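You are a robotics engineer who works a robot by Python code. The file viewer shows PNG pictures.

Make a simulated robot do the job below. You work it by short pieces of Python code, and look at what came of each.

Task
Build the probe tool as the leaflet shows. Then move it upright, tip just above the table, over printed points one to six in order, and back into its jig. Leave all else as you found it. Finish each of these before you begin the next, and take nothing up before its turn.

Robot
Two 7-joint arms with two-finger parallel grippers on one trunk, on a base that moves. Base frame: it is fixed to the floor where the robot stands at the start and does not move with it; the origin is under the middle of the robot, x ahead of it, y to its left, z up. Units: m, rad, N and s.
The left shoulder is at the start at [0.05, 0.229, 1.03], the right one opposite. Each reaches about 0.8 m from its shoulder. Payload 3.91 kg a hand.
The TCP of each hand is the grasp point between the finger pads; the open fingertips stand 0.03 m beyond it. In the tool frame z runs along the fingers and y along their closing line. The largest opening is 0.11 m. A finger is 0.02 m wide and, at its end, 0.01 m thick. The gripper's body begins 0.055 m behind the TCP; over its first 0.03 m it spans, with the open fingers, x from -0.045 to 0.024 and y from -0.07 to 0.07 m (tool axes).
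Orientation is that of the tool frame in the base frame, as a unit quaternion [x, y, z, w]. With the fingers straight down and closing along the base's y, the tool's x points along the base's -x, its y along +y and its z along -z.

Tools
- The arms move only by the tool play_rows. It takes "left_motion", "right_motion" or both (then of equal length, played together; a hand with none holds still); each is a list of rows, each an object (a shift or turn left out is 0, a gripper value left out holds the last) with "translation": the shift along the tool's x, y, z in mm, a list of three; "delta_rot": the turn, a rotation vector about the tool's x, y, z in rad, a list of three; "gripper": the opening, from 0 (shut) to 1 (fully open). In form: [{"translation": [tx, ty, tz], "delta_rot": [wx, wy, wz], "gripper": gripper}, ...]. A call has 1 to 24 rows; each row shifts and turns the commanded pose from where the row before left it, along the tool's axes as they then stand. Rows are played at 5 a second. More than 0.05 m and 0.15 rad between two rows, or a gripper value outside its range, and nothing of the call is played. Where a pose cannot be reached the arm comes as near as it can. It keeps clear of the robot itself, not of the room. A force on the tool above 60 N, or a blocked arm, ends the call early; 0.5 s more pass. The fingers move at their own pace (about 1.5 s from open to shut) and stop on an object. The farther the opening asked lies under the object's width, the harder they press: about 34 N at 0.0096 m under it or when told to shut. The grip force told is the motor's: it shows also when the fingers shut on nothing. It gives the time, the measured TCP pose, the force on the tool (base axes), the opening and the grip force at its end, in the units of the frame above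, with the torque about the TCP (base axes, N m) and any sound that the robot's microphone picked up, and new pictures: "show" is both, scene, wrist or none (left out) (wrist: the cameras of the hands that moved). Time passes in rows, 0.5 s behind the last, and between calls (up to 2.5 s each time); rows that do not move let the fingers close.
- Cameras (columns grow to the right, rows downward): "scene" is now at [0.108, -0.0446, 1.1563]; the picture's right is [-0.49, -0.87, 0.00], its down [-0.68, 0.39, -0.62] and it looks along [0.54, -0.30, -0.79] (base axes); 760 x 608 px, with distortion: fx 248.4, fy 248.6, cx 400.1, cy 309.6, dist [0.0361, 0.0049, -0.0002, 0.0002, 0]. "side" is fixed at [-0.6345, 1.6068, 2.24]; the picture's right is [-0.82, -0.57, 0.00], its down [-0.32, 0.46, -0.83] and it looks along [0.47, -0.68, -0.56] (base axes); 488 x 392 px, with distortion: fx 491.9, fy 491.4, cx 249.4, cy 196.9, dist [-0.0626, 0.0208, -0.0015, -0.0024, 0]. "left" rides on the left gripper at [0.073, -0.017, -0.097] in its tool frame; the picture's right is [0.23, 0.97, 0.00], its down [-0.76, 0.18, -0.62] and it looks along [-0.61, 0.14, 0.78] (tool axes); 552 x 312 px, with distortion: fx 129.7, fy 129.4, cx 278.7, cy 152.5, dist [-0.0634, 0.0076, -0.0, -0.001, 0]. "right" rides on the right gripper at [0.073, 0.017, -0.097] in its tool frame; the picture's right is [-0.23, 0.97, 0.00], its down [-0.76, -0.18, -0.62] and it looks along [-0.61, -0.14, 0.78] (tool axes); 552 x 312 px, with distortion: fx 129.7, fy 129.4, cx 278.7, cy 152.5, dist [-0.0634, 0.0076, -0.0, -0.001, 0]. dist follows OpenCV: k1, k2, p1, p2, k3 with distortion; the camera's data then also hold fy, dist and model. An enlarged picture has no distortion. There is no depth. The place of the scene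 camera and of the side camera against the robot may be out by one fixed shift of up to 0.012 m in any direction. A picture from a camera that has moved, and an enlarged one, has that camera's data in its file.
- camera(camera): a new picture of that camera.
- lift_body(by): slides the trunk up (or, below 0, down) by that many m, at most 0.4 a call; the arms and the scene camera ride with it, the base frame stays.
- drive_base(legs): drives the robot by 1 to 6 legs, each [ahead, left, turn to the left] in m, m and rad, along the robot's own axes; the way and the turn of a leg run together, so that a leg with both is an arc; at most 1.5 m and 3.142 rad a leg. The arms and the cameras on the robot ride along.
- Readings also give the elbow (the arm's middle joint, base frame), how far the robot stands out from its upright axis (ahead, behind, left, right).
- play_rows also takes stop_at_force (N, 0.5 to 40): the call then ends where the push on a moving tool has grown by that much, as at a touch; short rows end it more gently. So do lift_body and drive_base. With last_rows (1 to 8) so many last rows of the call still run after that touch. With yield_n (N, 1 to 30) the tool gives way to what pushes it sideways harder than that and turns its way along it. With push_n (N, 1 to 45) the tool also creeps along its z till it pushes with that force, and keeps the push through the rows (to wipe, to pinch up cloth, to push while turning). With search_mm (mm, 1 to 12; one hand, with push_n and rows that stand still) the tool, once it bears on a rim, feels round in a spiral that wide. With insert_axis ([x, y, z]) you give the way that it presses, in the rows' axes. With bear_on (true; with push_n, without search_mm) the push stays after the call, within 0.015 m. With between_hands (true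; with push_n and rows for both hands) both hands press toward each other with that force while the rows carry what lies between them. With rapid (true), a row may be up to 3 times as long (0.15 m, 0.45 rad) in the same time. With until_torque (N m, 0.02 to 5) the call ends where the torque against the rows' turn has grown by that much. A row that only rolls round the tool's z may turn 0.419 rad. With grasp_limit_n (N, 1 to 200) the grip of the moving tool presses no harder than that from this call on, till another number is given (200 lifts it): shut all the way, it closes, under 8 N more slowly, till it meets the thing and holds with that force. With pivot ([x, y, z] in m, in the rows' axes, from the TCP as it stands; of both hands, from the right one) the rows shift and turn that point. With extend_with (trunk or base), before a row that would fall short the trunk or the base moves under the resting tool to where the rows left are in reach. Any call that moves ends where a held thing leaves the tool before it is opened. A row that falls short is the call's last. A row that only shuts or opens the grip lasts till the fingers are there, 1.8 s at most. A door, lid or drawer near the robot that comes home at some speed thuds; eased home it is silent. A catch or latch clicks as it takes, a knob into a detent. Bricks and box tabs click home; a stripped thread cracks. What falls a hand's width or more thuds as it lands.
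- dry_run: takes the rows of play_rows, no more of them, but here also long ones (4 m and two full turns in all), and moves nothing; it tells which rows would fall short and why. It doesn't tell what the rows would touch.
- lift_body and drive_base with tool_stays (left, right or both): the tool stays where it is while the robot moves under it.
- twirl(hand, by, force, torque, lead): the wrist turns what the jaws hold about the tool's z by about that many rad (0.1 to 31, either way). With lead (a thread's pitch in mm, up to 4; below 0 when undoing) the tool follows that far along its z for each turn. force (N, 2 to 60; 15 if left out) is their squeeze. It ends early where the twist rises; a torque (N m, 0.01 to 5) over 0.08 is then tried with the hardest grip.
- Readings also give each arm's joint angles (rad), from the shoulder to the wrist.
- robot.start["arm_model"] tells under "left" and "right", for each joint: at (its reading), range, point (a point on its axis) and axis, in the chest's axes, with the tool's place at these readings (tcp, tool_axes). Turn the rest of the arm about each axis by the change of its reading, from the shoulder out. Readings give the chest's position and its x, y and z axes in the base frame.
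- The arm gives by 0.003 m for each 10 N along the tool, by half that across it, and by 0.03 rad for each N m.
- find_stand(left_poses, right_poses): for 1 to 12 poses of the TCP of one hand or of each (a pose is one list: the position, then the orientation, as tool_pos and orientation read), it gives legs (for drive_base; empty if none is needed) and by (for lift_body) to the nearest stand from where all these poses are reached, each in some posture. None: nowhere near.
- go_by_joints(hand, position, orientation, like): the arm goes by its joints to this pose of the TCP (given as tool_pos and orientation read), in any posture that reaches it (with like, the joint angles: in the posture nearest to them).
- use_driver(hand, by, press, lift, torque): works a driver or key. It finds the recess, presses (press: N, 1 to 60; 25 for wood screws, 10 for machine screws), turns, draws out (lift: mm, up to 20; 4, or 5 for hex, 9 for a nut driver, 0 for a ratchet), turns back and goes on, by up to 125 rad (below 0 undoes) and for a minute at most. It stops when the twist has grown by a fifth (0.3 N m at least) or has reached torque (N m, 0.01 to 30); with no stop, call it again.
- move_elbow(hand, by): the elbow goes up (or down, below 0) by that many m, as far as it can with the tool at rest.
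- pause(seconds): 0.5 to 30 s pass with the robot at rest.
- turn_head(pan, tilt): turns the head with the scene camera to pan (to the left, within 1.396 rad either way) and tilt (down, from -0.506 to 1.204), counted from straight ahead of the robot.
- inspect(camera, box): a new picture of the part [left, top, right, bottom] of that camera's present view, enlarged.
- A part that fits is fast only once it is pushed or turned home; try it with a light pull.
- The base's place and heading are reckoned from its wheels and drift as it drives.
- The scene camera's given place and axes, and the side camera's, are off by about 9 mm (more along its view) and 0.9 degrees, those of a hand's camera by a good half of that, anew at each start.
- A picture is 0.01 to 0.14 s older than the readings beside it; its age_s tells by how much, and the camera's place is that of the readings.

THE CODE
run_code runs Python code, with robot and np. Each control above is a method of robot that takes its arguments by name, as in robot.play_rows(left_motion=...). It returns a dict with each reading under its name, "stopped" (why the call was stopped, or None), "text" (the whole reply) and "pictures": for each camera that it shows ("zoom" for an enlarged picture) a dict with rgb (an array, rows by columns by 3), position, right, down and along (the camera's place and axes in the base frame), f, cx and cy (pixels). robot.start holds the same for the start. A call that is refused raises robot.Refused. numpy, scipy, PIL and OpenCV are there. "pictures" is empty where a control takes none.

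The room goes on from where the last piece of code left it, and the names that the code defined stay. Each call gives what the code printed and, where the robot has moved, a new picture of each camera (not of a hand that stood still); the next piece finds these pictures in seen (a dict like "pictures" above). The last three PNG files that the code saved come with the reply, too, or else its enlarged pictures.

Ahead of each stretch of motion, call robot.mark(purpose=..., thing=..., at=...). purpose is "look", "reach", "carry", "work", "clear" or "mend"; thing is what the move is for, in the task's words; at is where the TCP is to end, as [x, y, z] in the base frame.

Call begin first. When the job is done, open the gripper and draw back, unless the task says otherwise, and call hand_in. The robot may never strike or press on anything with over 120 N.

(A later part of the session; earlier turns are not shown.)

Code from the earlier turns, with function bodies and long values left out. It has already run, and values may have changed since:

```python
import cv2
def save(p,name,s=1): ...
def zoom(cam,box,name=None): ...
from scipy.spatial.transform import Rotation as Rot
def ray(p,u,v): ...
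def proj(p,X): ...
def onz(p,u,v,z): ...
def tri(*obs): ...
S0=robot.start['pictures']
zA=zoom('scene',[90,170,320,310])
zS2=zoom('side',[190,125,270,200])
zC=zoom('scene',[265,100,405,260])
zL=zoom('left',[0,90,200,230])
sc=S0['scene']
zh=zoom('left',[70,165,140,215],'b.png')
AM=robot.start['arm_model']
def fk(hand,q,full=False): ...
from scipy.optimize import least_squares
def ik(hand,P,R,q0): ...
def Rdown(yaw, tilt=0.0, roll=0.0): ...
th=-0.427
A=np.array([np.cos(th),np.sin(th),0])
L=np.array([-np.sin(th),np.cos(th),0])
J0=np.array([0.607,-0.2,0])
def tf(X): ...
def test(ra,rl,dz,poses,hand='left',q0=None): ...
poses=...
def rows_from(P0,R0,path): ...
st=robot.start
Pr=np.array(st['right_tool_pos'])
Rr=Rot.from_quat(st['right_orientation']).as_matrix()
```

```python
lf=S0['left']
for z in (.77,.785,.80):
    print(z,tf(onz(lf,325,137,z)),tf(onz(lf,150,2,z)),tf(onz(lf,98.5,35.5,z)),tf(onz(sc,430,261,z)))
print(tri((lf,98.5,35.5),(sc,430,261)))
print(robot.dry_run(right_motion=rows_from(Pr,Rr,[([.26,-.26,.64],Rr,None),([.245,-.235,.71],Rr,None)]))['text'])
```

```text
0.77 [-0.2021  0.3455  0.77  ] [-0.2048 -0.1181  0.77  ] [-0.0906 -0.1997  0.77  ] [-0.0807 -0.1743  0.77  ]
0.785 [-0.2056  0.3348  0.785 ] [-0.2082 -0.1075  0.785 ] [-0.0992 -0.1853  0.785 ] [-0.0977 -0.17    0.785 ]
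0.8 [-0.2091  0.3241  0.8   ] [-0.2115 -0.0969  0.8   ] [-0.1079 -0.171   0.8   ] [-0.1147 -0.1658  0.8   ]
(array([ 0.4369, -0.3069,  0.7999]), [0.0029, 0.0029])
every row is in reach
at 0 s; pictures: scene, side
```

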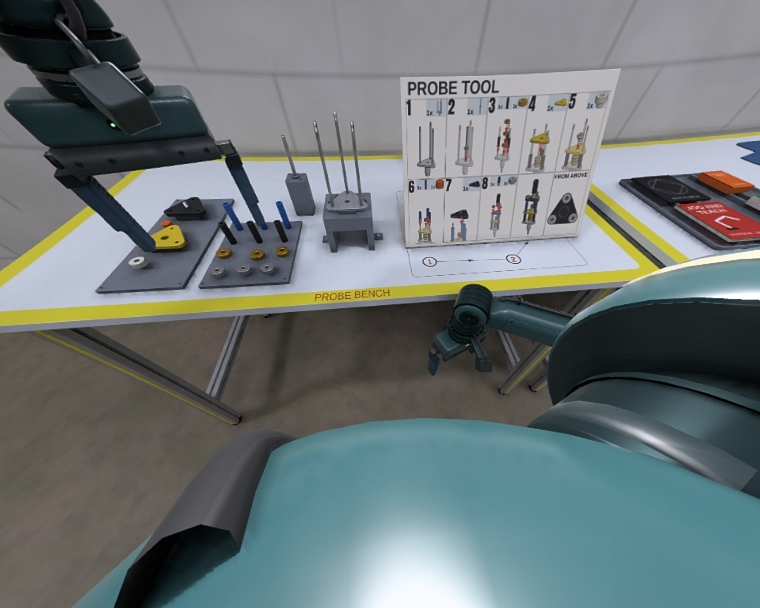

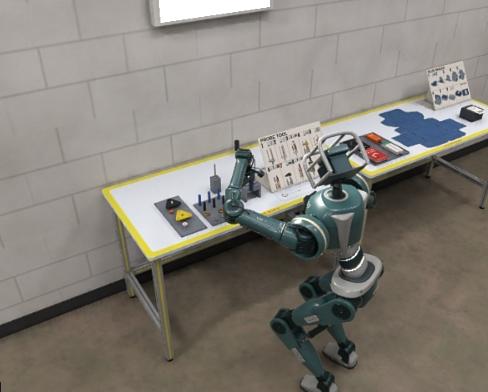

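```python
from scipy.spatial.transform import Slerp
from scipy.interpolate import PchipInterpolator
ST=dict(robot.start)
def upd(r,quiet=False):
    for k,v in r.items():
        if k not in('pictures',): ST[k]=v
    if r.get('stopped'): print('STOPPED:',r['stopped'])
    return r
def pose(h): return np.array(ST[h+'_tool_pos'],float),Rot.from_quat(ST[h+'_orientation']).as_matrix()
def plan(P0,R0,wps,v=0.04,w=0.13,blend=0.03,g=None,gspan=(0,1),nmin=1):
    """wps: list of (P,R or None). rounded corners, eased ends; returns list of (P,R,g)"""
    Ps=[np.array(P0,float)];Rs=[R0]
    for P,R in wps: Ps.append(np.array(P,float));Rs.append(Rs[-1] if R is None else R)
    k=v/w
    seg=[max(np.linalg.norm(Ps[i+1]-Ps[i]),k*np.linalg.norm(Rot.from_matrix(Rs[i].T@Rs[i+1]).as_rotvec()),1e-6) for i in range(len(Ps)-1)]
    s=np.r_[0,np.cumsum(seg)];Ps=np.array(Ps);sl=Slerp(s,Rot.from_matrix(np.array(Rs)))
    lin=lambda x:np.array([np.interp(x,s,Ps[:,j]) for j in range(3)])
    def pos(x):
        for i in range(1,len(s)-1):
            b=min(blend,seg[i-1]/2,seg[i]/2)
            if abs(x-s[i])<b:
                t=(x-s[i]+b)/(2*b);return (1-t)**2*lin(s[i]-b)+2*t*(1-t)*Ps[i]+t*t*lin(s[i]+b)
        return lin(x)
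    n=max(nmin,int(np.ceil(s[-1]/v)))
    while True:
        wts=np.array([min(1,(i+1)/2.5,(n-i)/3.) for i in range(n)])
        st=wts/wts.sum()*s[-1]
        if st.max()<=v*1.001: break
        n+=1
    xs=np.minimum(np.cumsum(st),s[-1]);out=[]
    for i,x in enumerate(xs):
        gi=g if (g is not None and x/s[-1]>=gspan[0]) else None
        out.append((pos(x),sl([x])[0].as_matrix(),gi))
    return out
def play(h,path,hold=0,**kw):
    P,R=pose(h);rows=rows_from(P,R,path)+[{} for _ in range(hold)]
    rows=[r if r else {'translation':[0,0,0]} for r in rows]
    nch=int(np.ceil(len(rows)/24));m=int(np.ceil(len(rows)/nch))
    for i in range(0,len(rows),m):
        r=upd(robot.play_rows(**{h+'_motion':rows[i:i+m]},**kw))
        if r['stopped']: break
    return r
def move(h,wps,v=0.04,w=0.13,blend=0.03,g=None,gspan=(0,1),hold=0,nmin=1,**kw):
    P,R=pose(h);path=plan(P,R,wps,v,w,blend,g,gspan,nmin)
    r=play(h,path,hold,**kw)
    P,R=pose(h)
    print(h,'at',P,'err mm',((P-path[-1][0])*1000).round(1),'rot',Rot.from_matrix(R@path[-1][1].T).as_rotvec().round(3),'F',ST[h+'_force'],'w',ST[h+'_grip_width'],'gf',ST[h+'_gripper_force'],'t',ST['time'])
    return r
robot.mark(purpose='reach',thing='probe (right hand clear of the table edge first)',at=[.245,-.235,.71])
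r=move('right',[([.255,-.255,.64],None),([.245,-.235,.71],None)])
print(r['text'])
r=upd(robot.lift_body(by=0.15));print(r['text'])
```

```text
right at [ 0.2458 -0.2358  0.71  ] err mm [ 0.8 -0.8  0. ] rot [-0.002 -0.002 -0.   ] F [1.1, 1.1, 1.0] w 0.1099 gf 0.1 t 1.6
time: 1.6
left_tool_pos: [0.4731, 0.0343, 1.0001]
left_orientation: [0.0, 1.0, 0.0, 0.0]
left_force: [-0.2, -1.3, 0.1]
left_wrist_torque: [0.0, 0.02, 0.01]
left_grip_width: 0.11
left_gripper_force: 0.0
left_joint angles: [1.724, 0.253, -1.269, 1.401, -1.475, 1.929, -1.953]
left_elbow: [0.3486, 0.2906, 1.0812]
right_tool_pos: [0.2458, -0.2358, 0.71]
right_orientation: [-0.001, 1.0, -0.001, 0.001]
right_force: [1.1, 1.1, 1.0]
right_wrist_torque: [-0.01, -0.03, 0.0]
right_grip_width: 0.1099
right_gripper_force: 0.1
right_joint angles: [-0.005, 0.909, -0.466, 2.487, 0.815, -1.843, 0.967]
right_elbow: [0.0659, -0.4659, 0.8295]
right joints allow a turn about the tool's z of: [2.094, -4.189]
trunk travel left (down, up): [-0.25, 0.253]
robot x, y, heading: [-0.0016, 0.0009, -0.002]
stands out: [0.518, 0.295, 0.356, 0.537]
chest position: [0.0001, 0.0004, 1.0312]
chest axes: [[1.0, 0.0, 0.0], [0.0, 1.0, -0.0001], [0.0, 0.0001, 1.0]]
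head pan, tilt: [-0.517, 0.906]
time: 4.0
left_tool_pos: [0.474, 0.0357, 1.1487]
left_orientation: [0.0, 1.0, 0.0, 0.0]
left_force: [0.3, -0.2, 0.3]
left_wrist_torque: [0.0, 0.01, 0.04]
left_grip_width: 0.11
left_gripper_force: 0.1
left_joint angles: [1.728, 0.251, -1.269, 1.396, -1.473, 1.93, -1.955]
left_elbow: [0.3494, 0.2889, 1.2317]
right_tool_pos: [0.2444, -0.2364, 0.8584]
right_orientation: [-0.001, 1.0, 0.0, 0.0]
right_force: [-0.8, -0.4, 0.5]
right_wrist_torque: [-0.02, 0.0, 0.0]
right_grip_width: 0.1099
right_gripper_force: 0.0
right_joint angles: [0.0, 0.915, -0.466, 2.487, 0.826, -1.843, 0.97]
right_elbow: [0.0687, -0.4698, 0.9833]
trunk travel left (down, up): [-0.4, 0.103]
robot x, y, heading: [-0.0016, 0.0009, -0.002]
stands out: [0.519, 0.295, 0.356, 0.538]
chest position: [-0.0003, 0.0003, 1.1786]
chest axes: [[1.0, 0.0, -0.0001], [0.0, 1.0, 0.0], [0.0001, 0.0, 1.0]]
head pan, tilt: [-0.517, 0.906]
at 4 s; pictures: scene, right, left, side
```

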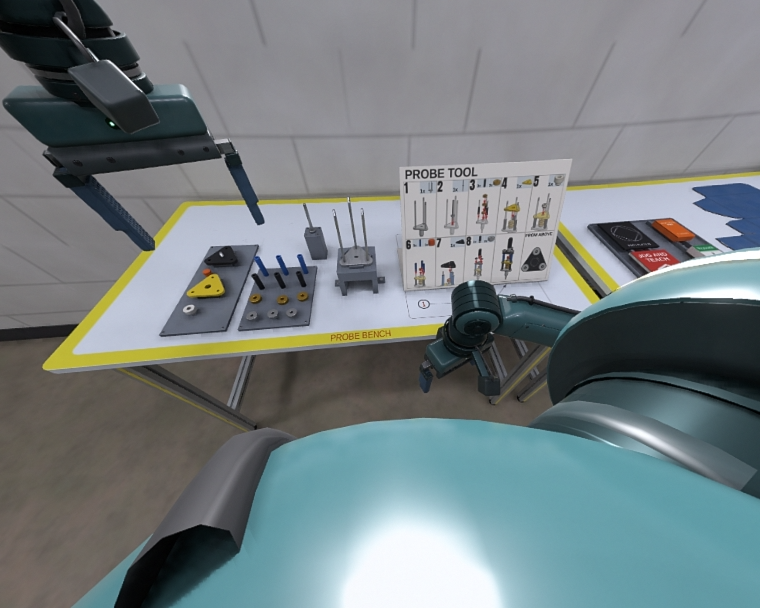

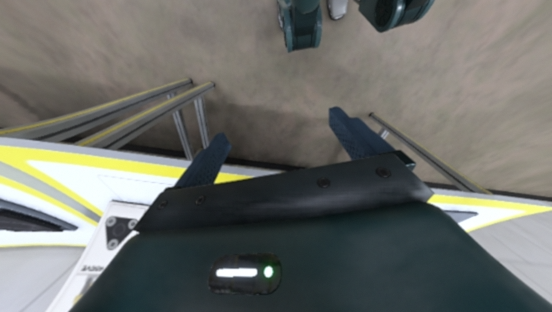

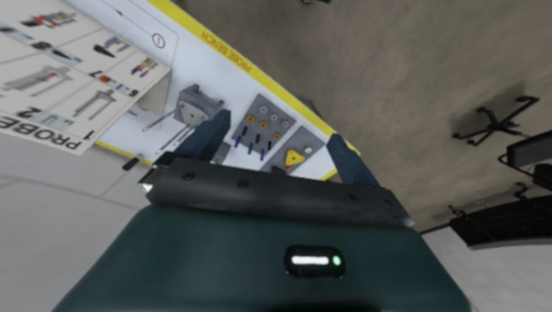

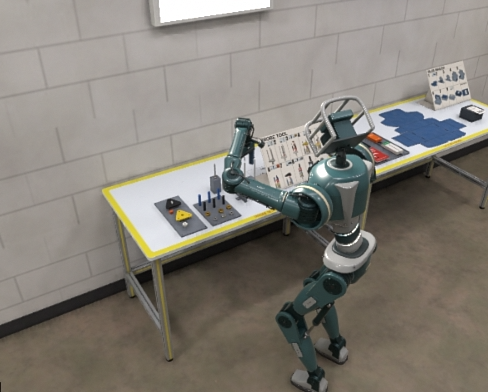

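```python
S1=dict(seen)
print(S1['scene']['position'],S1['left']['position'])
s1=S1['scene']
zC1=zoom('scene',[280,185,400,305],'a.png')
zA1=zoom('scene',[150,230,330,345],'b.png')
zL1=zoom('left',[100,70,240,180],'c.png')
for n,a,b in [('leafTL',(401,77),(400,167)),('leafTR',(620,69),(572,159)),('leafBL',(405,248),(404,290)),('p1',(430,261),(424,304)),('trayFL',(96,291),(160,333))]:
    X,e=tri((sc,*a),(s1,*b));print(n,tf(X),e)
```

```text
[ 0.1081 -0.0447  1.3049] [0.4012 0.0178 1.2463]
leafTL [ 0.0981 -0.1211  1.0495] [0.0009, 0.0009]
leafTR [ 0.1062 -0.5364  1.0424] [0.0006, 0.0006]
leafBL [-0.036  -0.12    0.7761] [0.0002, 0.0002]
p1 [-0.1064 -0.167   0.7929] [0.0009, 0.0009]
trayFL [-0.1366  0.474   0.7892] [0.0008, 0.0008]
at 4 s; pictures: a.png, b.png, c.png
```

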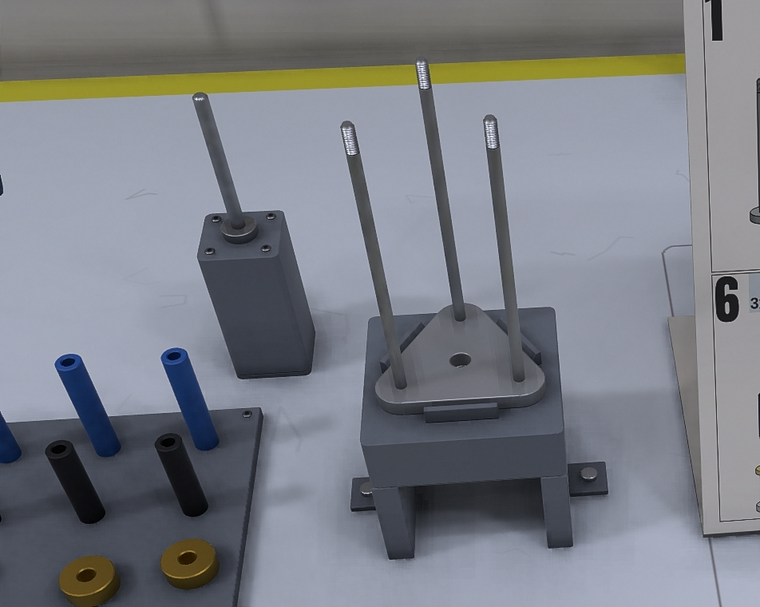

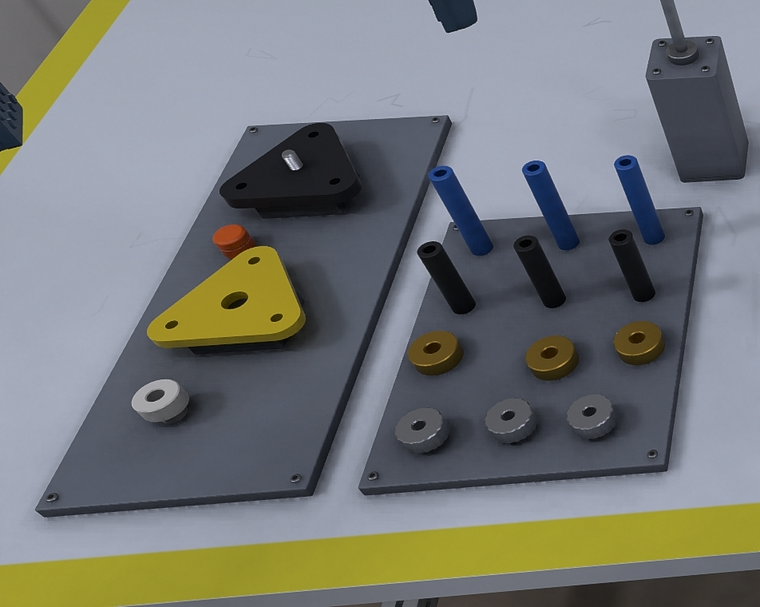

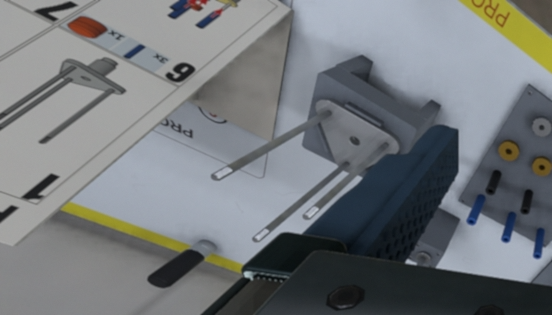

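```python
def leg_to(X,heading):
    x,y,h=ST['robot x, y, heading'];d=np.array([X[0]-x,X[1]-y]);c,s=np.cos(h),np.sin(h)
    d=np.array([c*d[0]+s*d[1],-s*d[0]+c*d[1]]);t=heading-h
    V=np.eye(2) if abs(t)<1e-4 else np.array([[np.sin(t)/t,-(1-np.cos(t))/t],[(1-np.cos(t))/t,np.sin(t)/t]])
    a=np.linalg.solve(V,d);return [float(a[0]),float(a[1]),float(t)]
def ft(a,l,z): return J0+A*a+L*l+np.array([0,0,z])
tgt=ft(-.455,.03,0);leg=leg_to(tgt,th);print(tgt,leg)
robot.mark(purpose='reach',thing='probe (stand at the bench)',at=[float(x) for x in ft(.02,.065,1.149)])
r=upd(robot.drive_base(legs=[leg]));print(r['text'])
r=upd(robot.turn_head(pan=0.25,tilt=0.85));print(r['text'])
```

```text
[0.2053 0.0157 0.    ] [0.2004830543391945, 0.05897952042897817, -0.425]
time: 6.0
left_tool_pos: [0.6501, -0.1531, 1.1496]
left_orientation: [0.216, 0.976, 0.0, 0.0]
left_force: [0.3, -1.1, 0.5]
left_wrist_torque: [-0.01, 0.01, -0.01]
left_grip_width: 0.11
left_gripper_force: 0.2
left_joint angles: [1.728, 0.251, -1.269, 1.396, -1.471, 1.93, -1.955]
left_elbow: [0.6413, 0.1277, 1.2311]
right_tool_pos: [0.3274, -0.3018, 0.8592]
right_orientation: [0.216, 0.976, 0.0, 0.0]
right_force: [0.4, 1.0, 0.1]
right_wrist_torque: [0.0, 0.02, 0.0]
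right_grip_width: 0.1099
right_gripper_force: 0.2
right_joint angles: [0.0, 0.915, -0.466, 2.489, 0.826, -1.845, 0.97]
right_elbow: [0.0654, -0.4353, 0.9832]
trunk travel left (down, up): [-0.399, 0.104]
robot x, y, heading: [0.2011, 0.0188, -0.435]
stands out: [0.519, 0.295, 0.356, 0.538]
chest position: [0.2054, 0.0161, 1.1784]
chest axes: [[0.9062, -0.4228, -0.0003], [0.4228, 0.9062, 0.0], [0.0003, -0.0001, 1.0]]
head pan, tilt: [-0.517, 0.908]
time: 7.5
left_tool_pos: [0.6504, -0.1531, 1.1498]
left_orientation: [0.216, 0.976, 0.0, 0.0]
left_force: [0.4, 0.2, -0.4]
left_wrist_torque: [0.0, -0.01, 0.01]
left_grip_width: 0.11
left_gripper_force: 0.1
left_joint angles: [1.728, 0.251, -1.269, 1.396, -1.471, 1.93, -1.955]
left_elbow: [0.6463, 0.1275, 1.2328]
right_tool_pos: [0.3276, -0.3018, 0.8593]
right_orientation: [0.216, 0.976, 0.0, -0.001]
right_force: [0.2, 0.5, 0.5]
right_wrist_torque: [0.01, 0.03, 0.0]
right_grip_width: 0.1099
right_gripper_force: 0.1
right_joint angles: [0.0, 0.915, -0.464, 2.489, 0.826, -1.845, 0.97]
right_elbow: [0.0693, -0.4365, 0.9824]
trunk travel left (down, up): [-0.399, 0.104]
robot x, y, heading: [0.2019, 0.0135, -0.433]
stands out: [0.519, 0.295, 0.356, 0.538]
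chest position: [0.2057, 0.0162, 1.1785]
chest axes: [[0.906, -0.4232, 0.0], [0.4232, 0.906, 0.0], [0.0, 0.0, 1.0]]
head pan, tilt: [0.25, 0.848]
at 7 s; pictures: scene, right, left, side
```

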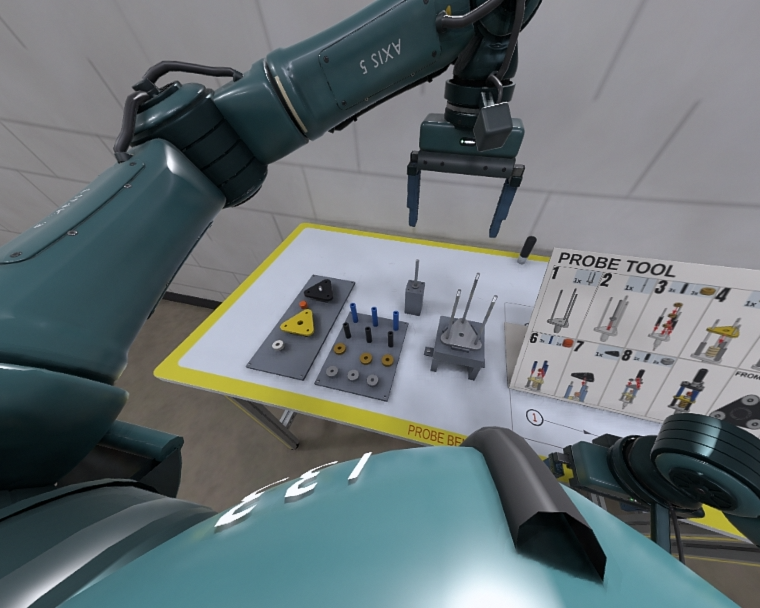

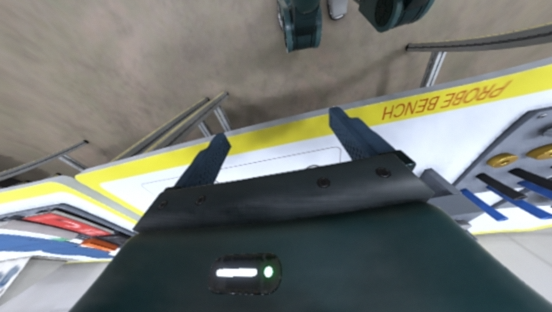

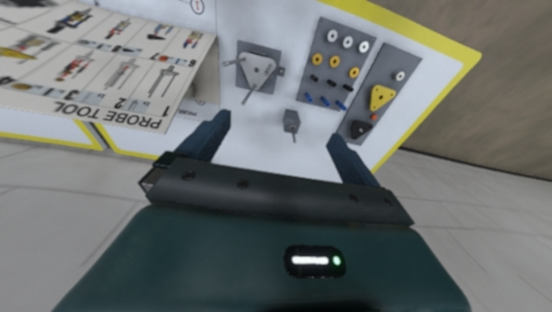

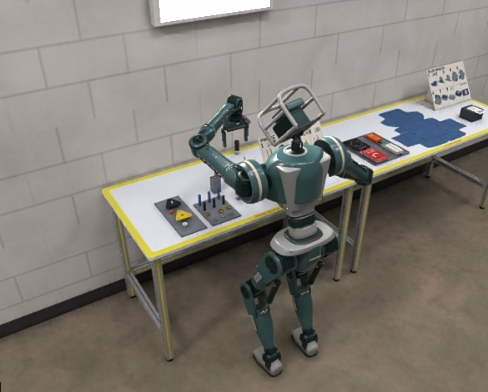

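```python
V={}
def zat(cam,u,v,name=None,key=None,z=6):
    W,H={'scene':(760,608),'left':(552,312),'right':(552,312),'side':(488,392)}[cam]
    w,h=W/z,H/z
    l=min(max(u-w/2,0),W-w);t=min(max(v-h/2,0),H-h)
    p=zoom(cam,[int(round(l)),int(round(t)),int(round(l+w)),int(round(t+h))],name)
    p['cam']=cam
    if cam in('left','right'): p['tool']=pose(cam)
    if key: V[key]=p
    return p
S2=dict(seen)
zat('scene',445,325,'a.png','s2j');zat('scene',368,345,'b.png','s2t');zat('scene',300,318,'c.png','s2u');zat('scene',450,270,None,'s2p');zat('scene',527,250,None,'s2h');zat('scene',460,200,None,'s2g')
zat('left',258,78,None,'l2j');zat('left',290,122,None,'l2p');zat('left',335,50,None,'l2t');zat('left',330,90,None,'l2t2');zat('left',390,85,None,'l2u');zat('left',370,122,None,'l2u2');zat('left',225,125,None,'l2f1');zat('left',340,145,None,'l2f2')
def montage(keys,name,cols=2):
    ims=[V[k]['rgb'] if isinstance(k,str) else k for k in keys];h=max(i.shape[0] for i in ims);w=max(i.shape[1] for i in ims)
    rows=int(np.ceil(len(ims)/cols));M=np.zeros((rows*h,cols*w,3),np.uint8)
    for n,i in enumerate(ims): M[n//cols*h:n//cols*h+i.shape[0],n%cols*w:n%cols*w+i.shape[1]]=i
    save(M,name)
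p=S2['left'];P,R=pose('left');print(R.T@(p['position']-P))
```

```text
[ 0.0739 -0.0185 -0.0962]
at 7 s; pictures: a.png, b.png, c.png
```

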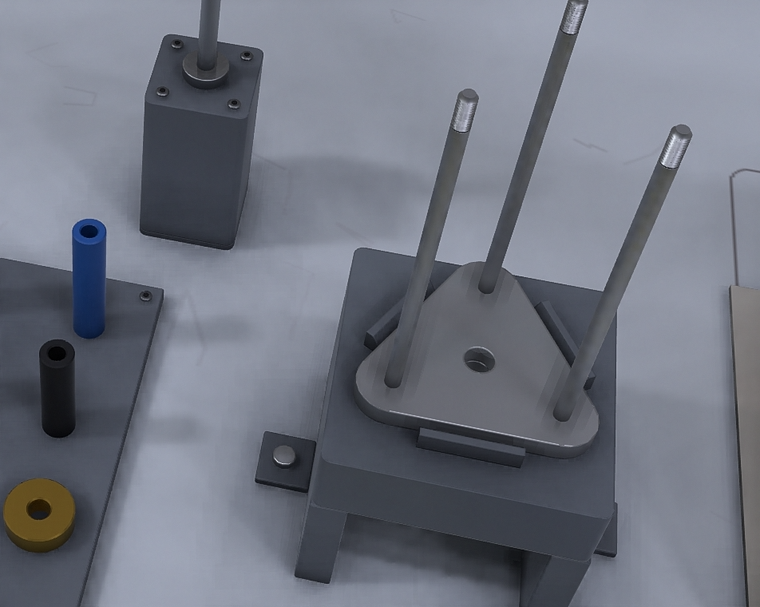

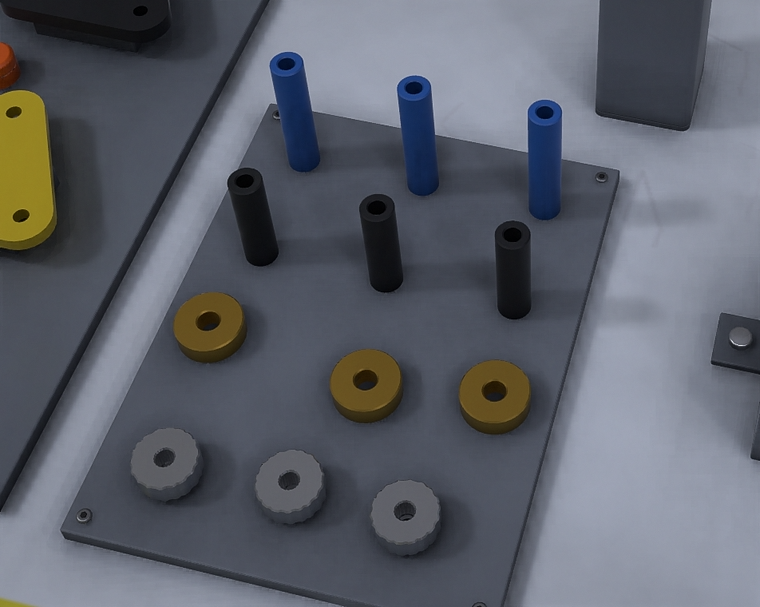

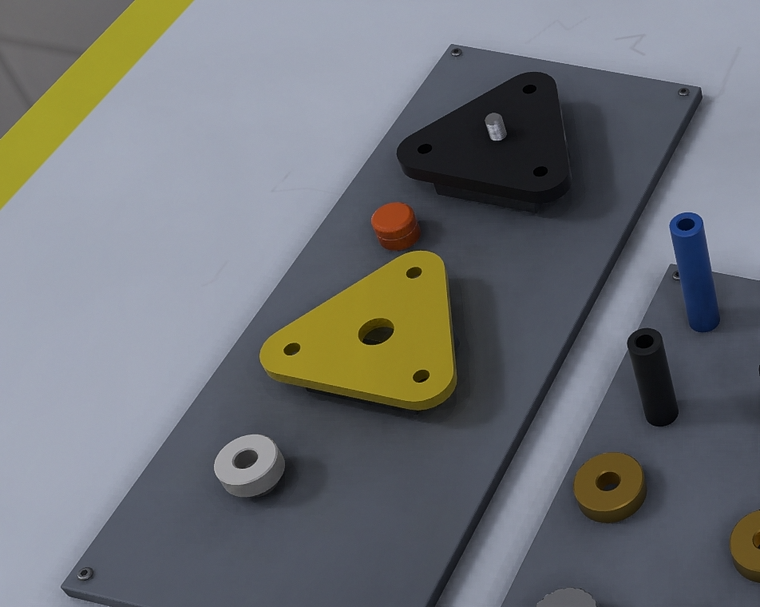

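```python
montage(['l2j','l2p','l2t','l2t2'],'a.png');montage(['l2u','l2u2','l2f1','l2f2'],'b.png');montage(['s2p','s2h'],'c.png')
print(V['l2j']['rgb'].shape,V['s2p']['rgb'].shape)
```

```text
(315, 552, 3) (607, 760, 3)
at 7 s; pictures: a.png, b.png, c.png
```

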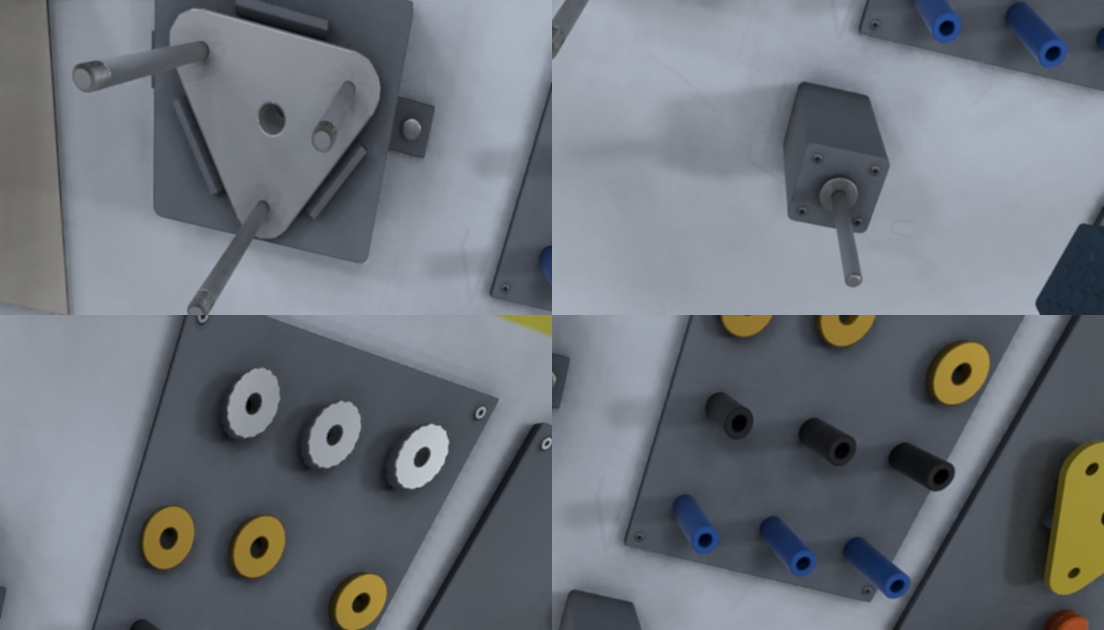

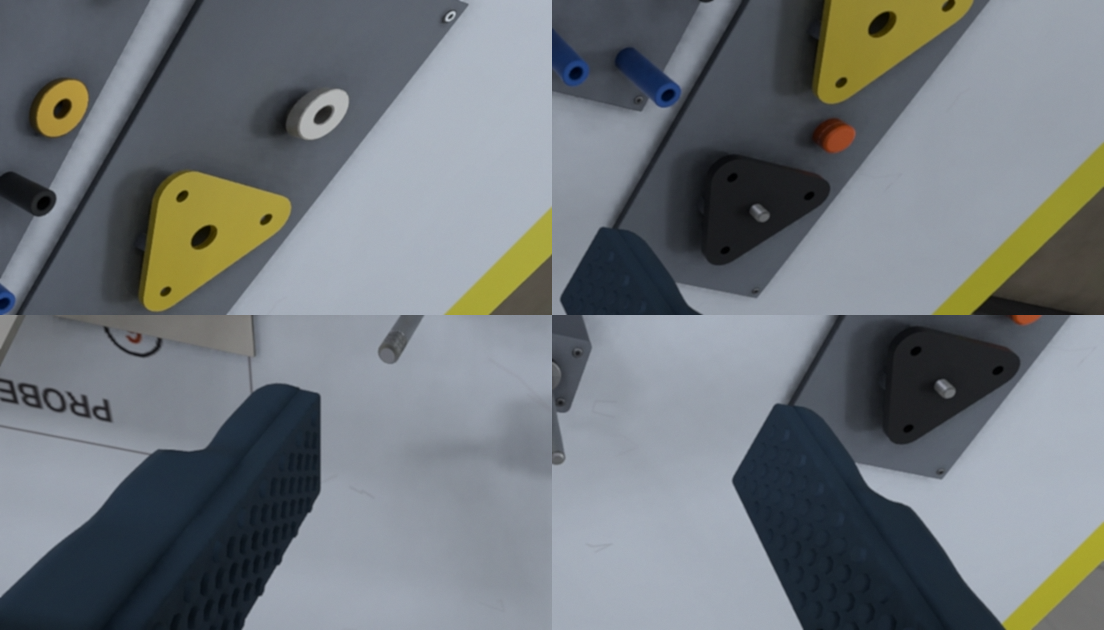

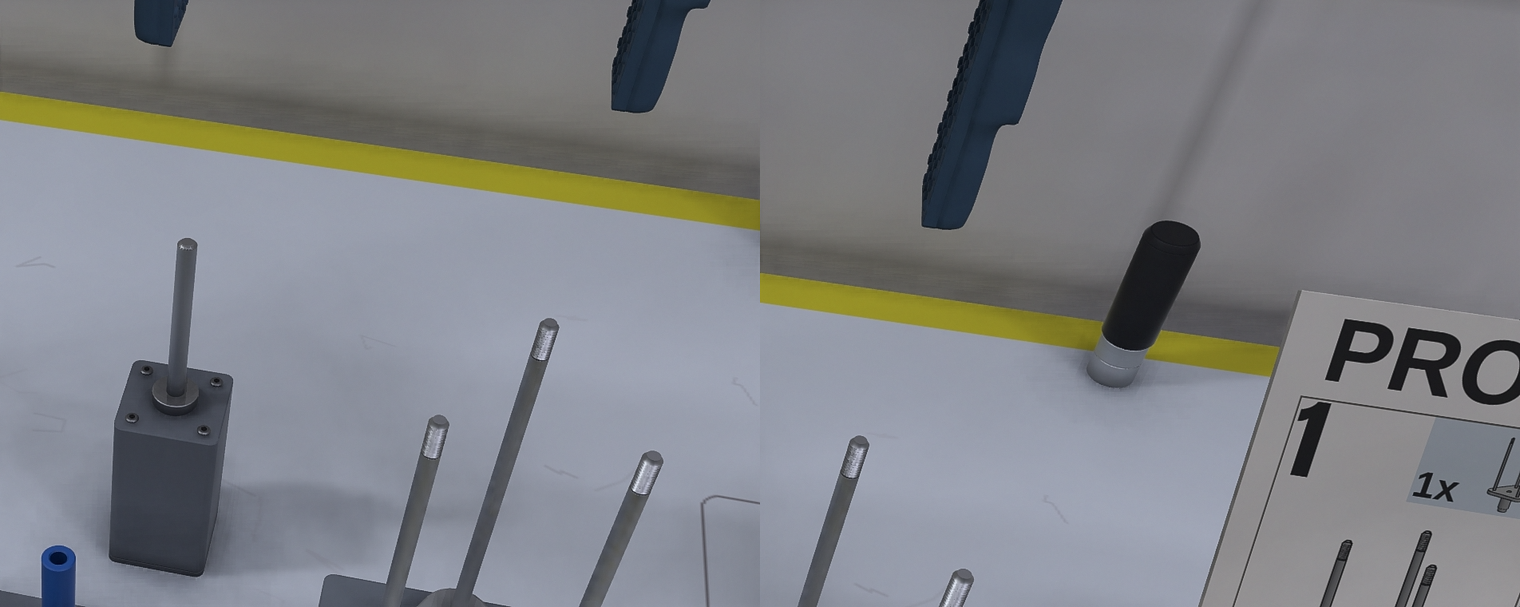

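```python
for k,p in dict(s0c=zC,s0a=zA,s1c=zC1,s1a=zA1).items(): p['cam']='scene';V[k]=p
for k,p in dict(l0=zL,l1=zL1,l0h=zh).items(): p['cam']='left';V[k]=p
OBS={
's2j':dict(hBL=(177,43),hBR=(246,56),hFL=(162,92),hFR=(233,104),blueR=(89,231),blkR=(57,353),brR=(39,509),t2BR=(145,296),hole=(479,359),rodL=(468,94),rodR=(682,130),bolt=(284,455)),
's2t':dict(blueL=(286,64),blueM=(414,88),blueR=(544,112),blkL=(245,181),blkM=(377,207),blkR=(512,234),brL=(208,320),brM=(365,379),brR=(494,391),nutL=(164,457),nutM=(288,480),nutR=(404,510),t2BR=(601,177),t2FL=(84,515)),
's2u':dict(t1BL=(456,51),t1BR=(683,91),t1FL=(85,573),kB=(529,89),kL=(424,149),kF=(540,171),stud=(493,119),orange=(393,216),yB=(414,272),yL=(292,348),yF=(421,376),yC=(376,331),white=(245,459)),
's2p':dict(probe=(187,242),rodB=(549,322),rodL=(438,419),rodR=(653,455)),
's2h':dict(handle=(415,235)),
'l2j':dict(rodR=(83,79),rodL=(323,140),rodB=(197,309),hole=(272,118),bolt=(412,128),t2BR=(505,289)),
'l2p':dict(probe=(302,280),hFR=(266,158),hFL=(323,171),hBR=(250,212),hBL=(306,223),blueR=(394,28),blueM=(500,53)),
'l2t':dict(nutR=(254,89),nutM=(335,120),nutL=(422,142),brR=(169,223),brM=(259,232),brL=(360,288),t2FL=(481,97)),
'l2t2':dict(blkR=(187,108),blkM=(290,135),blkL=(389,161),blueR=(153,224),blueM=(251,248),blueL=(345,270),t2BR=(87,222)),
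'l2u':dict(white=(324,114),yF=(182,196),yL=(266,219),yB=(166,291),yC=(204,237),t1FL=(450,16)),
'l2u2':dict(orange=(287,137),kF=(180,177),kL=(257,195),kB=(173,250),stud=(211,216),t1BL=(204,290)),
's0c':dict(rodL=(305,81),rodB=(381,44),rodR=(446,79),hole=(426,378),probe=(185,136),blueR=(164,387),blkR=(155,459),blkM=(53,464),brR=(175,567),brM=(80,581),hBL=(208,278),hBR=(258,277),hFL=(200,301),hFR=(252,300),t2BR=(237,460)),
's1c':dict(rodL=(347,124),rodB=(421,62),rodR=(490,118),hole=(460,359),probe=(200,97),blueR=(174,356),blueM=(68,362),blkR=(168,442),blkM=(58,449),brR=(189,557),brM=(87,575),hBL=(215,219),hBR=(271,216),hFL=(209,251),hFR=(265,249),t2BR=(247,414)),
's1a':dict(white=(155,396),yL=(171,324),yF=(277,317),yB=(253,260),yC=(234,300),kL=(240,186),kF=(334,181),kB=(313,134),orange=(230,235),blueL=(440,173),blkL=(429,249),brL=(432,347),nutL=(418,425),nutM=(508,415),nutR=(589,411),t1FL=(52,497),t1BL=(252,130),t1BR=(435,120),t2FL=(373,476)),
's0a':dict(white=(144,380),yC=(233,300),yF=(273,315),yB=(257,268),kL=(253,209),kF=(343,204),kB=(328,168),blueL=(436,180),blkL=(420,246),brL=(424,344),nutL=(403,408),nutR=(572,398),t1FL=(33,474),t2FL=(355,457)),
'l1':dict(rodR=(216,177),rodB=(257,238),rodL=(308,215),hole=(355,141),nutR=(541,127),brR=(508,151),blueR=(472,221),blueM=(506,238),handle=(158,281)),
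'l0':dict(rodR=(85,249),rodB=(208,297),rodL=(261,280),hole=(391,128)),
'l0h':dict(handle=(155,219)),
}
FING={'l2f1':[((.01,-.055,.03),(320,78)),((-.01,-.055,.03),(320,175))],'l2f2':[((.01,.055,.03),(225,89)),((-.01,.055,.03),(181,166))]}
def camR(p):
    M=np.array([p['right'],p['down'],p['along']]).T;U,_,Vt=np.linalg.svd(M);return U@Vt
# nominal camera in tool frame
RC0={'left':Rot.from_quat([0,1,0,0]).as_matrix().T@camR(S0['left']),'right':Rot.from_quat(robot.start['right_orientation']).as_matrix().T@camR(S0['right'])}
PC0={'left':np.array([.073,-.017,-.097]),'right':np.array([.073,.017,-.097])}
def shot(k):
    import re
    return re.match(r'[a-z]\d+',k).group(0)
def pin(p,Pc,Rc,X):
    c=(np.atleast_2d(X)-Pc)@Rc
    return np.c_[p['f']*c[:,0]/c[:,2]+p['cx'],p['f']*c[:,1]/c[:,2]+p['cy']]
STAND={'s0':0,'s1':0,'l0':0,'l1':0}
LEVEL=[['rodL','rodR','rodB'],['blueL','blueM','blueR'],['blkL','blkM','blkR'],['brL','brM','brR'],['nutL','nutM','nutR'],['yL','yF','yB','yC'],['kL','kF','kB'],['hBL','hBR','hFL','hFR'],['t1FL','t1BL','t1BR','t2FL','t2BR']]
def BA(OBS,verbose=True,extra=None,init=None):
    names=sorted({n for o in OBS.values() for n in o});shots=sorted({shot(k) for k in OBS})
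    X0=[]
    for n in names:
        ob=[(V[k],*o[n]) for k,o in OBS.items() if n in o]
        X0.append(init[n] if init and n in init else tri(*ob)[0])
    ni={n:i for i,n in enumerate(names)};si={s:i for i,s in enumerate(shots)}
    def unpack(x): return x[:6],x[6:12],x[12:15],x[15:18],x[18:18+6*len(shots)].reshape(-1,6),x[18+6*len(shots):].reshape(-1,3)
    def cam(k,x):
        ms,ml,sh,b,sn,X=unpack(x);p=V[k];m=ms if p['cam']=='scene' else ml
        R=camR(p);P=np.array(p['position'])+R@m[:3];R=R@Rot.from_rotvec(m[3:]).as_matrix()
        n=sn[si[shot(k)]];P=P+n[:3];R=Rot.from_rotvec(n[3:]).as_matrix()@R
        if STAND.get(shot(k),1)==0:
            Rz=Rot.from_euler('z',b[2]).as_matrix();P=Rz@P+np.r_[b[:2],0];R=Rz@R
        return P,R
    def res(x,det=False):
        ms,ml,sh,b,sn,X=unpack(x);out=[];D={}
        for k,o in OBS.items():
            P,R=cam(k,x);e=pin(V[k],P,R,X[[ni[n] for n in o]])-np.array(list(o.values()));out.append(e.ravel()/0.8);D[k]=dict(zip(o,e.round(1)))
        Pc=PC0['left']+RC0['left']@ml[:3];Rc=RC0['left']@Rot.from_rotvec(ml[3:]).as_matrix()
        for k,o in FING.items():
            e=pin(V[k],Pc,Rc,np.array([a for a,_ in o]))-np.array([c for _,c in o]);out.append(e.ravel()/6);D[k]=e.round(1)
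        out+= [ms[:3]/.009,ms[3:]/.012,ml[:3]/.004,ml[3:]/.007,sh/.001,b/np.array([.01,.01,.02]),(sn/np.array([.0006]*3+[.001]*3)).ravel()]
        for g in LEVEL:
            z=X[[ni[n] for n in g],2];out.append((z-z.mean())/.0003)
        c=X[[ni[n] for n in('rodL','rodR','rodB')]].mean(0);out.append((c-X[ni['hole']])[:2]/.0005)
        if extra: out.append(extra(lambda n:X[ni[n]]))
        return D if det else np.concatenate(out)
    x0=np.r_[np.zeros(18+6*len(shots)),np.array(X0).ravel()]
    s=least_squares(res,x0,loss='soft_l1',f_scale=2,x_scale=0.001)
    ms,ml,sh,b,sn,X=unpack(s.x)
    if verbose:
        print('cost',s.cost,'n',len(s.fun));print('scene',ms,'\nleft',ml,'\nbase',b)
        for k in shots: print(k,(sn[si[k]]*1000).round(1))
        for k,d in res(s.x,True).items():
            if isinstance(d,dict):
                bad={n:e for n,e in d.items() if np.abs(e).max()>1.6}
                if bad: print(k,bad)
            else: print(k,d.ravel())
    return dict(zip(names,X)),ms,ml,{k:cam(k,s.x) for k in OBS}
PT,MS,ML,CAMS=BA(OBS)
for n,X in PT.items(): print(n,X,tf(X))
```

```text
cost 57.96371420205259 n 417
scene [-0.0092 -0.0041 -0.0106  0.0051  0.0166 -0.0058] 
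left [-0.0051  0.0022  0.005  -0.0102  0.0041  0.0007] 
base [ 0.0001  0.0043 -0.0146]
l0 [ 0.2 -0.1 -0.8  0.2  0.5 -0.5]
l1 [-0.4 -0.2  0.5 -0.2  0.4  0.4]
l2 [ 0.   0.4  0.1 -0.2 -0.9  0.1]
s0 [ 0.2  0.  -0.1  0.3  0.1 -0. ]
s1 [-0.   0.4  0.4 -0.6  0.1  0.3]
s2 [-0.  -0.4 -0.3  0.3 -0.1 -0.3]
s2p {'rodB': array([-0.1,  2.3])}
s1c {'rodB': array([-0.4, -1.7])}
l0 {'rodR': array([1.9, 0.2]), 'hole': array([-1.2, -1.7])}
l2f1 [1.8 0.6 1.6 5.6]
l2f2 [-2.2 -1.7 -4.5  1.7]
blkL [0.7069 0.0439 0.8538] [-0.0101  0.2634  0.8538]
blkM [ 0.6843 -0.0062  0.8536] [-0.0099  0.2084  0.8536]
blkR [ 0.6616 -0.0565  0.8536] [-0.0097  0.1533  0.8536]
blueL [0.7545 0.0224 0.8675] [0.0422 0.2636 0.8675]
blueM [ 0.7318 -0.0279  0.8674] [0.0423 0.2083 0.8674]
blueR [ 0.7091 -0.078   0.8674] [0.0425 0.1533 0.8674]
bolt [ 0.6304 -0.1448  0.8032] [-0.0016  0.06    0.8032]
brL [0.6714 0.0661 0.8133] [-0.0515  0.2689  0.8133]
brM [0.6326 0.0069 0.8132] [-0.0624  0.1989  0.8132]
brR [ 0.6183 -0.0417  0.8133] [-0.0553  0.1487  0.8133]
hBL [ 0.7973 -0.1335  0.8827] [0.1457 0.1393 0.8827]
hBR [ 0.7842 -0.1619  0.8826] [0.1455 0.108  0.8826]
hFL [ 0.7684 -0.1207  0.8827] [0.114  0.1391 0.8827]
hFR [ 0.7553 -0.1487  0.8827] [0.1137 0.1081 0.8827]
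handle [ 0.9179 -0.5506  0.8876] [ 0.4282 -0.1903  0.8876]
hole [ 0.605  -0.2012  0.8899] [-0.0013 -0.0019  0.8899]
kB [0.8995 0.0944 0.8256] [0.1443 0.3891 0.8256]
kF [0.8406 0.0895 0.8257] [0.0927 0.3602 0.8257]
kL [0.8653 0.1431 0.8255] [0.093  0.4193 0.8255]
nutL [0.6109 0.0836 0.8173] [-0.1139  0.2598  0.8173]
nutM [0.5932 0.0392 0.8173] [-0.1116  0.2119  0.8173]
nutR [ 0.5734 -0.0011  0.8172] [-0.113   0.1671  0.8172]
orange [0.8301 0.1571 0.8179] [0.0552 0.4174 0.8179]
probe [ 0.7759 -0.1413  0.9657] [0.1294 0.1234 0.9657]
rodB [ 0.6354 -0.2148  1.0304] [ 0.032  -0.0017  1.0304]
rodL [ 0.6019 -0.1672  1.0303] [-0.0182  0.0277  1.0303]
rodR [ 0.5774 -0.2212  1.0305] [-0.0181 -0.0315  1.0305]
stud [0.8685 0.1089 0.8362] [0.1101 0.3895 0.8362]
t1BL [0.9603 0.1364 0.8046] [0.1823 0.4525 0.8046]
t1BR [0.9084 0.0212 0.8045] [0.1827 0.3262 0.8045]
t1FL [0.6712 0.2669 0.8046] [-0.1349  0.4515  0.8046]
t2BR [ 0.7211 -0.1059  0.8044] [0.0648 0.1329 0.8044]
t2FL [0.5996 0.1153 0.8046] [-0.1373  0.284   0.8046]
white [0.702  0.2058 0.8214] [-0.0816  0.4087  0.8214]
yB [0.7887 0.1446 0.8239] [0.0227 0.3889 0.8239]
yC [0.7576 0.1586 0.8239] [-0.0114  0.3888  0.8239]
yF [0.7298 0.1385 0.8238] [-0.0284  0.359   0.8238]
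yL [0.7544 0.1925 0.8239] [-0.0284  0.4183  0.8239]
at 7 s; pictures: none, as the robot has not moved
```

```python
def ccam(p,P=None,R=None):
    m=MS if p['cam']=='scene' else (ML if p['cam']=='left' else MR)
    R=camR(p);P=np.array(p['position'])+R@m[:3];return P,R@Rot.from_rotvec(m[3:]).as_matrix()
MR=np.zeros(6)
def draw(p,polys,cam=None,s=1,col=(255,0,0)):
    Pc,Rc=cam or ccam(p);im=np.ascontiguousarray(cv2.resize(p['rgb'],None,fx=s,fy=s,interpolation=cv2.INTER_CUBIC))
    for X in polys:
        uv=(pin(p,Pc,Rc,np.array(X))+.5)*s-.5
        if len(uv)==1: cv2.drawMarker(im,tuple(int(round(x)) for x in uv[0]),col,cv2.MARKER_CROSS,7,1)
        else: cv2.polylines(im,[np.round(uv*16).astype(np.int32)],False,col,1,cv2.LINE_AA,4)
    return im
def circ(c,r,R=np.eye(3),n=40):
    t=np.linspace(0,2*np.pi,n);return np.array(c)+(np.c_[r*np.cos(t),r*np.sin(t),0*t])@R.T
g=zat('scene',465,180,None,'s2g',z=5)
P,R=pose('left');T=lambda X:np.array(X)@R.T+P
polys=[]
for sgn in(1,-1):
    for z,t in((.03,.01),(0,.015),(-.055,.02)):
        polys.append(T([[.01,sgn*.055,z],[-.01,sgn*.055,z],[-.01,sgn*(.055+t),z],[.01,sgn*(.055+t),z],[.01,sgn*.055,z]]))
polys.append(T([[.024,.07,-.055],[-.045,.07,-.055],[-.045,-.07,-.055],[.024,-.07,-.055],[.024,.07,-.055]]))
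save(draw(g,polys,s=1.5),'a.png')
zat('side',236,125,'b.png')
```

```text
at 7 s; pictures: a.png, b.png
```

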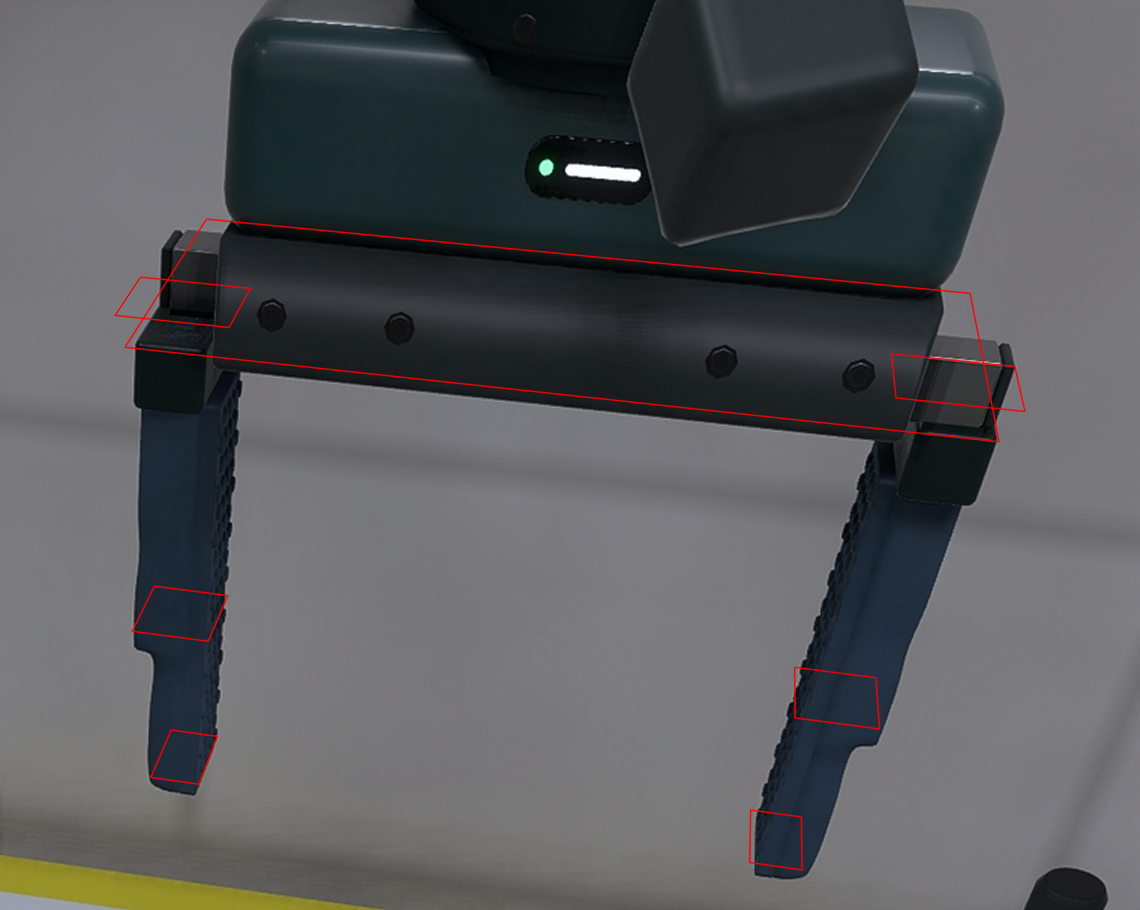

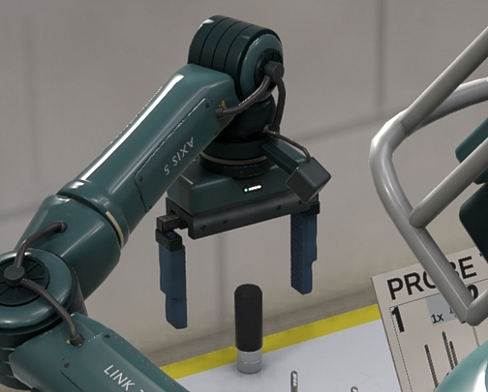

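```python
def meas(h): return np.array(ST[h+'_tool_pos'],float),Rot.from_quat(ST[h+'_orientation']).as_matrix()
EST={h:meas(h) for h in('left','right')}
def pose(h): return EST[h][0].copy(),EST[h][1].copy()
def resync(*hs):
    for h in hs or('left','right'): EST[h]=meas(h)
def move(h,wps,v=0.04,w=0.13,blend=0.03,g=None,gspan=(0,1),hold=0,nmin=1,gain=0.3,**kw):
    P,R=pose(h);path=plan(P,R,wps,v,w,blend,g,gspan,nmin)
    r=play(h,path,hold,**kw)
    Pm,Rm=meas(h);Pc,Rc=path[-1][:2];e=Pm-Pc;er=Rot.from_matrix(Rm@Rc.T).as_rotvec()
    if r['stopped'] or np.linalg.norm(e)>.003 or np.linalg.norm(er)>.02: EST[h]=(Pm,Rm)
    else: EST[h]=(Pc+gain*e,Rot.from_rotvec(gain*er).as_matrix()@Rc)
    extra=[l for l in r['text'].split('\n') if any(w in l for w in('sound','heard','short','mean','click','thud'))]
    print(h,'at',tf(Pm),'err mm',(np.array([e@A,e@L,e[2]])*1000).round(1),'rot',er.round(3),'F',ST[h+'_force'],'w',ST[h+'_grip_width'],'gf',ST[h+'_gripper_force'],'t',ST['time'],*extra)
    return r
def RT(yaw=0,tilt=0,roll=0): return Rdown(th+np.radians(yaw),np.radians(tilt),np.radians(roll))
def mark(p,t,at): robot.mark(purpose=p,thing=t,at=[float(x) for x in at])
UP=np.array([0,0,1.])
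G=lambda w:w/0.11
pp=PT['probe']
mark('reach','probe',pp+UP*.012)
r=move('left',[(pp+UP*.10-A*.01,RT(0)),(pp+UP*.045,None)],g=G(.022),hold=1)
print(r['text'])
def zpt(cam,X,name=None,key=None,z=6):
    p=robot.camera(camera=cam)['pictures'][cam];p['cam']=cam
    Pc,Rc=ccam(p);q=dict(p,position=Pc,right=Rc[:,0],down=Rc[:,1],along=Rc[:,2]);u,v=proj(q,X)
    return zat(cam,u,v,name,key,z)
zpt('left',pp,None,'l3p');zpt('left',PT['hole']+UP*.03,None,'l3j');zpt('left',PT['rodB'],None,'l3r');zpt('left',PT['blkM'],None,'l3t');zpt('left',PT['yC'],None,'l3u');zpt('left',PT['hFL']-A*.02,None,'l3h')
ks=['l3p','l3j','l3r','l3t','l3u','l3h']
montage([draw(V[k],[[X] for X in PT.values()]) for k in ks],'a.png')
P,R=pose('left');T=lambda X:np.array(X)@R.T+P
def fingers(h,w=None):
    P,R=pose(h);w=ST[h+'_grip_width'] if w is None else w
    return [np.array([[.01,s*w/2,0],[.01,s*w/2,.03],[-.01,s*w/2,.03],[-.01,s*w/2,0]])@R.T+P for s in(1,-1)]
p=zpt('scene',pp,None,'s3p');save(draw(p,fingers('left')+[[pp]]),'b.png')
```

```text
left at [0.128  0.1227 1.0109] err mm [-1.4 -0.7  0.2] rot [ 0.002 -0.002 -0.004] F [0.0, 0.5, -0.3] w 0.0224 gf 0.1 t 9.3
time: 9.3
left_tool_pos: [0.7743, -0.1413, 1.0109]
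left_orientation: [0.214, 0.977, 0.001, 0.001]
left_force: [0.0, 0.5, -0.3]
left_wrist_torque: [0.0, -0.03, 0.01]
left_grip_width: 0.0224
left_gripper_force: 0.1
left_joint angles: [1.614, 0.276, -1.58, 1.051, -1.539, 1.595, -2.361]
left_elbow: [0.6506, 0.1343, 1.1944]
right_tool_pos: [0.3276, -0.3017, 0.8594]
right_orientation: [0.216, 0.976, 0.0, -0.001]
right_force: [0.1, 0.2, 0.7]
right_wrist_torque: [-0.01, 0.01, 0.02]
right_grip_width: 0.1099
right_gripper_force: 0.1
right_joint angles: [-0.002, 0.915, -0.468, 2.485, 0.82, -1.84, 0.969]
right_elbow: [0.0681, -0.4376, 0.9846]
left joints allow a turn about the tool's z of: [0.524, -5.411]
trunk travel left (down, up): [-0.399, 0.104]
robot x, y, heading: [0.2019, 0.0135, -0.433]
stands out: [0.63, 0.295, 0.357, 0.538]
chest position: [0.2042, 0.0164, 1.1801]
chest axes: [[0.906, -0.4232, 0.0001], [0.4232, 0.906, 0.0], [-0.0001, 0.0, 1.0]]
head pan, tilt: [0.25, 0.848]
at 9 s; pictures: scene, left, side, a.png, b.png
```

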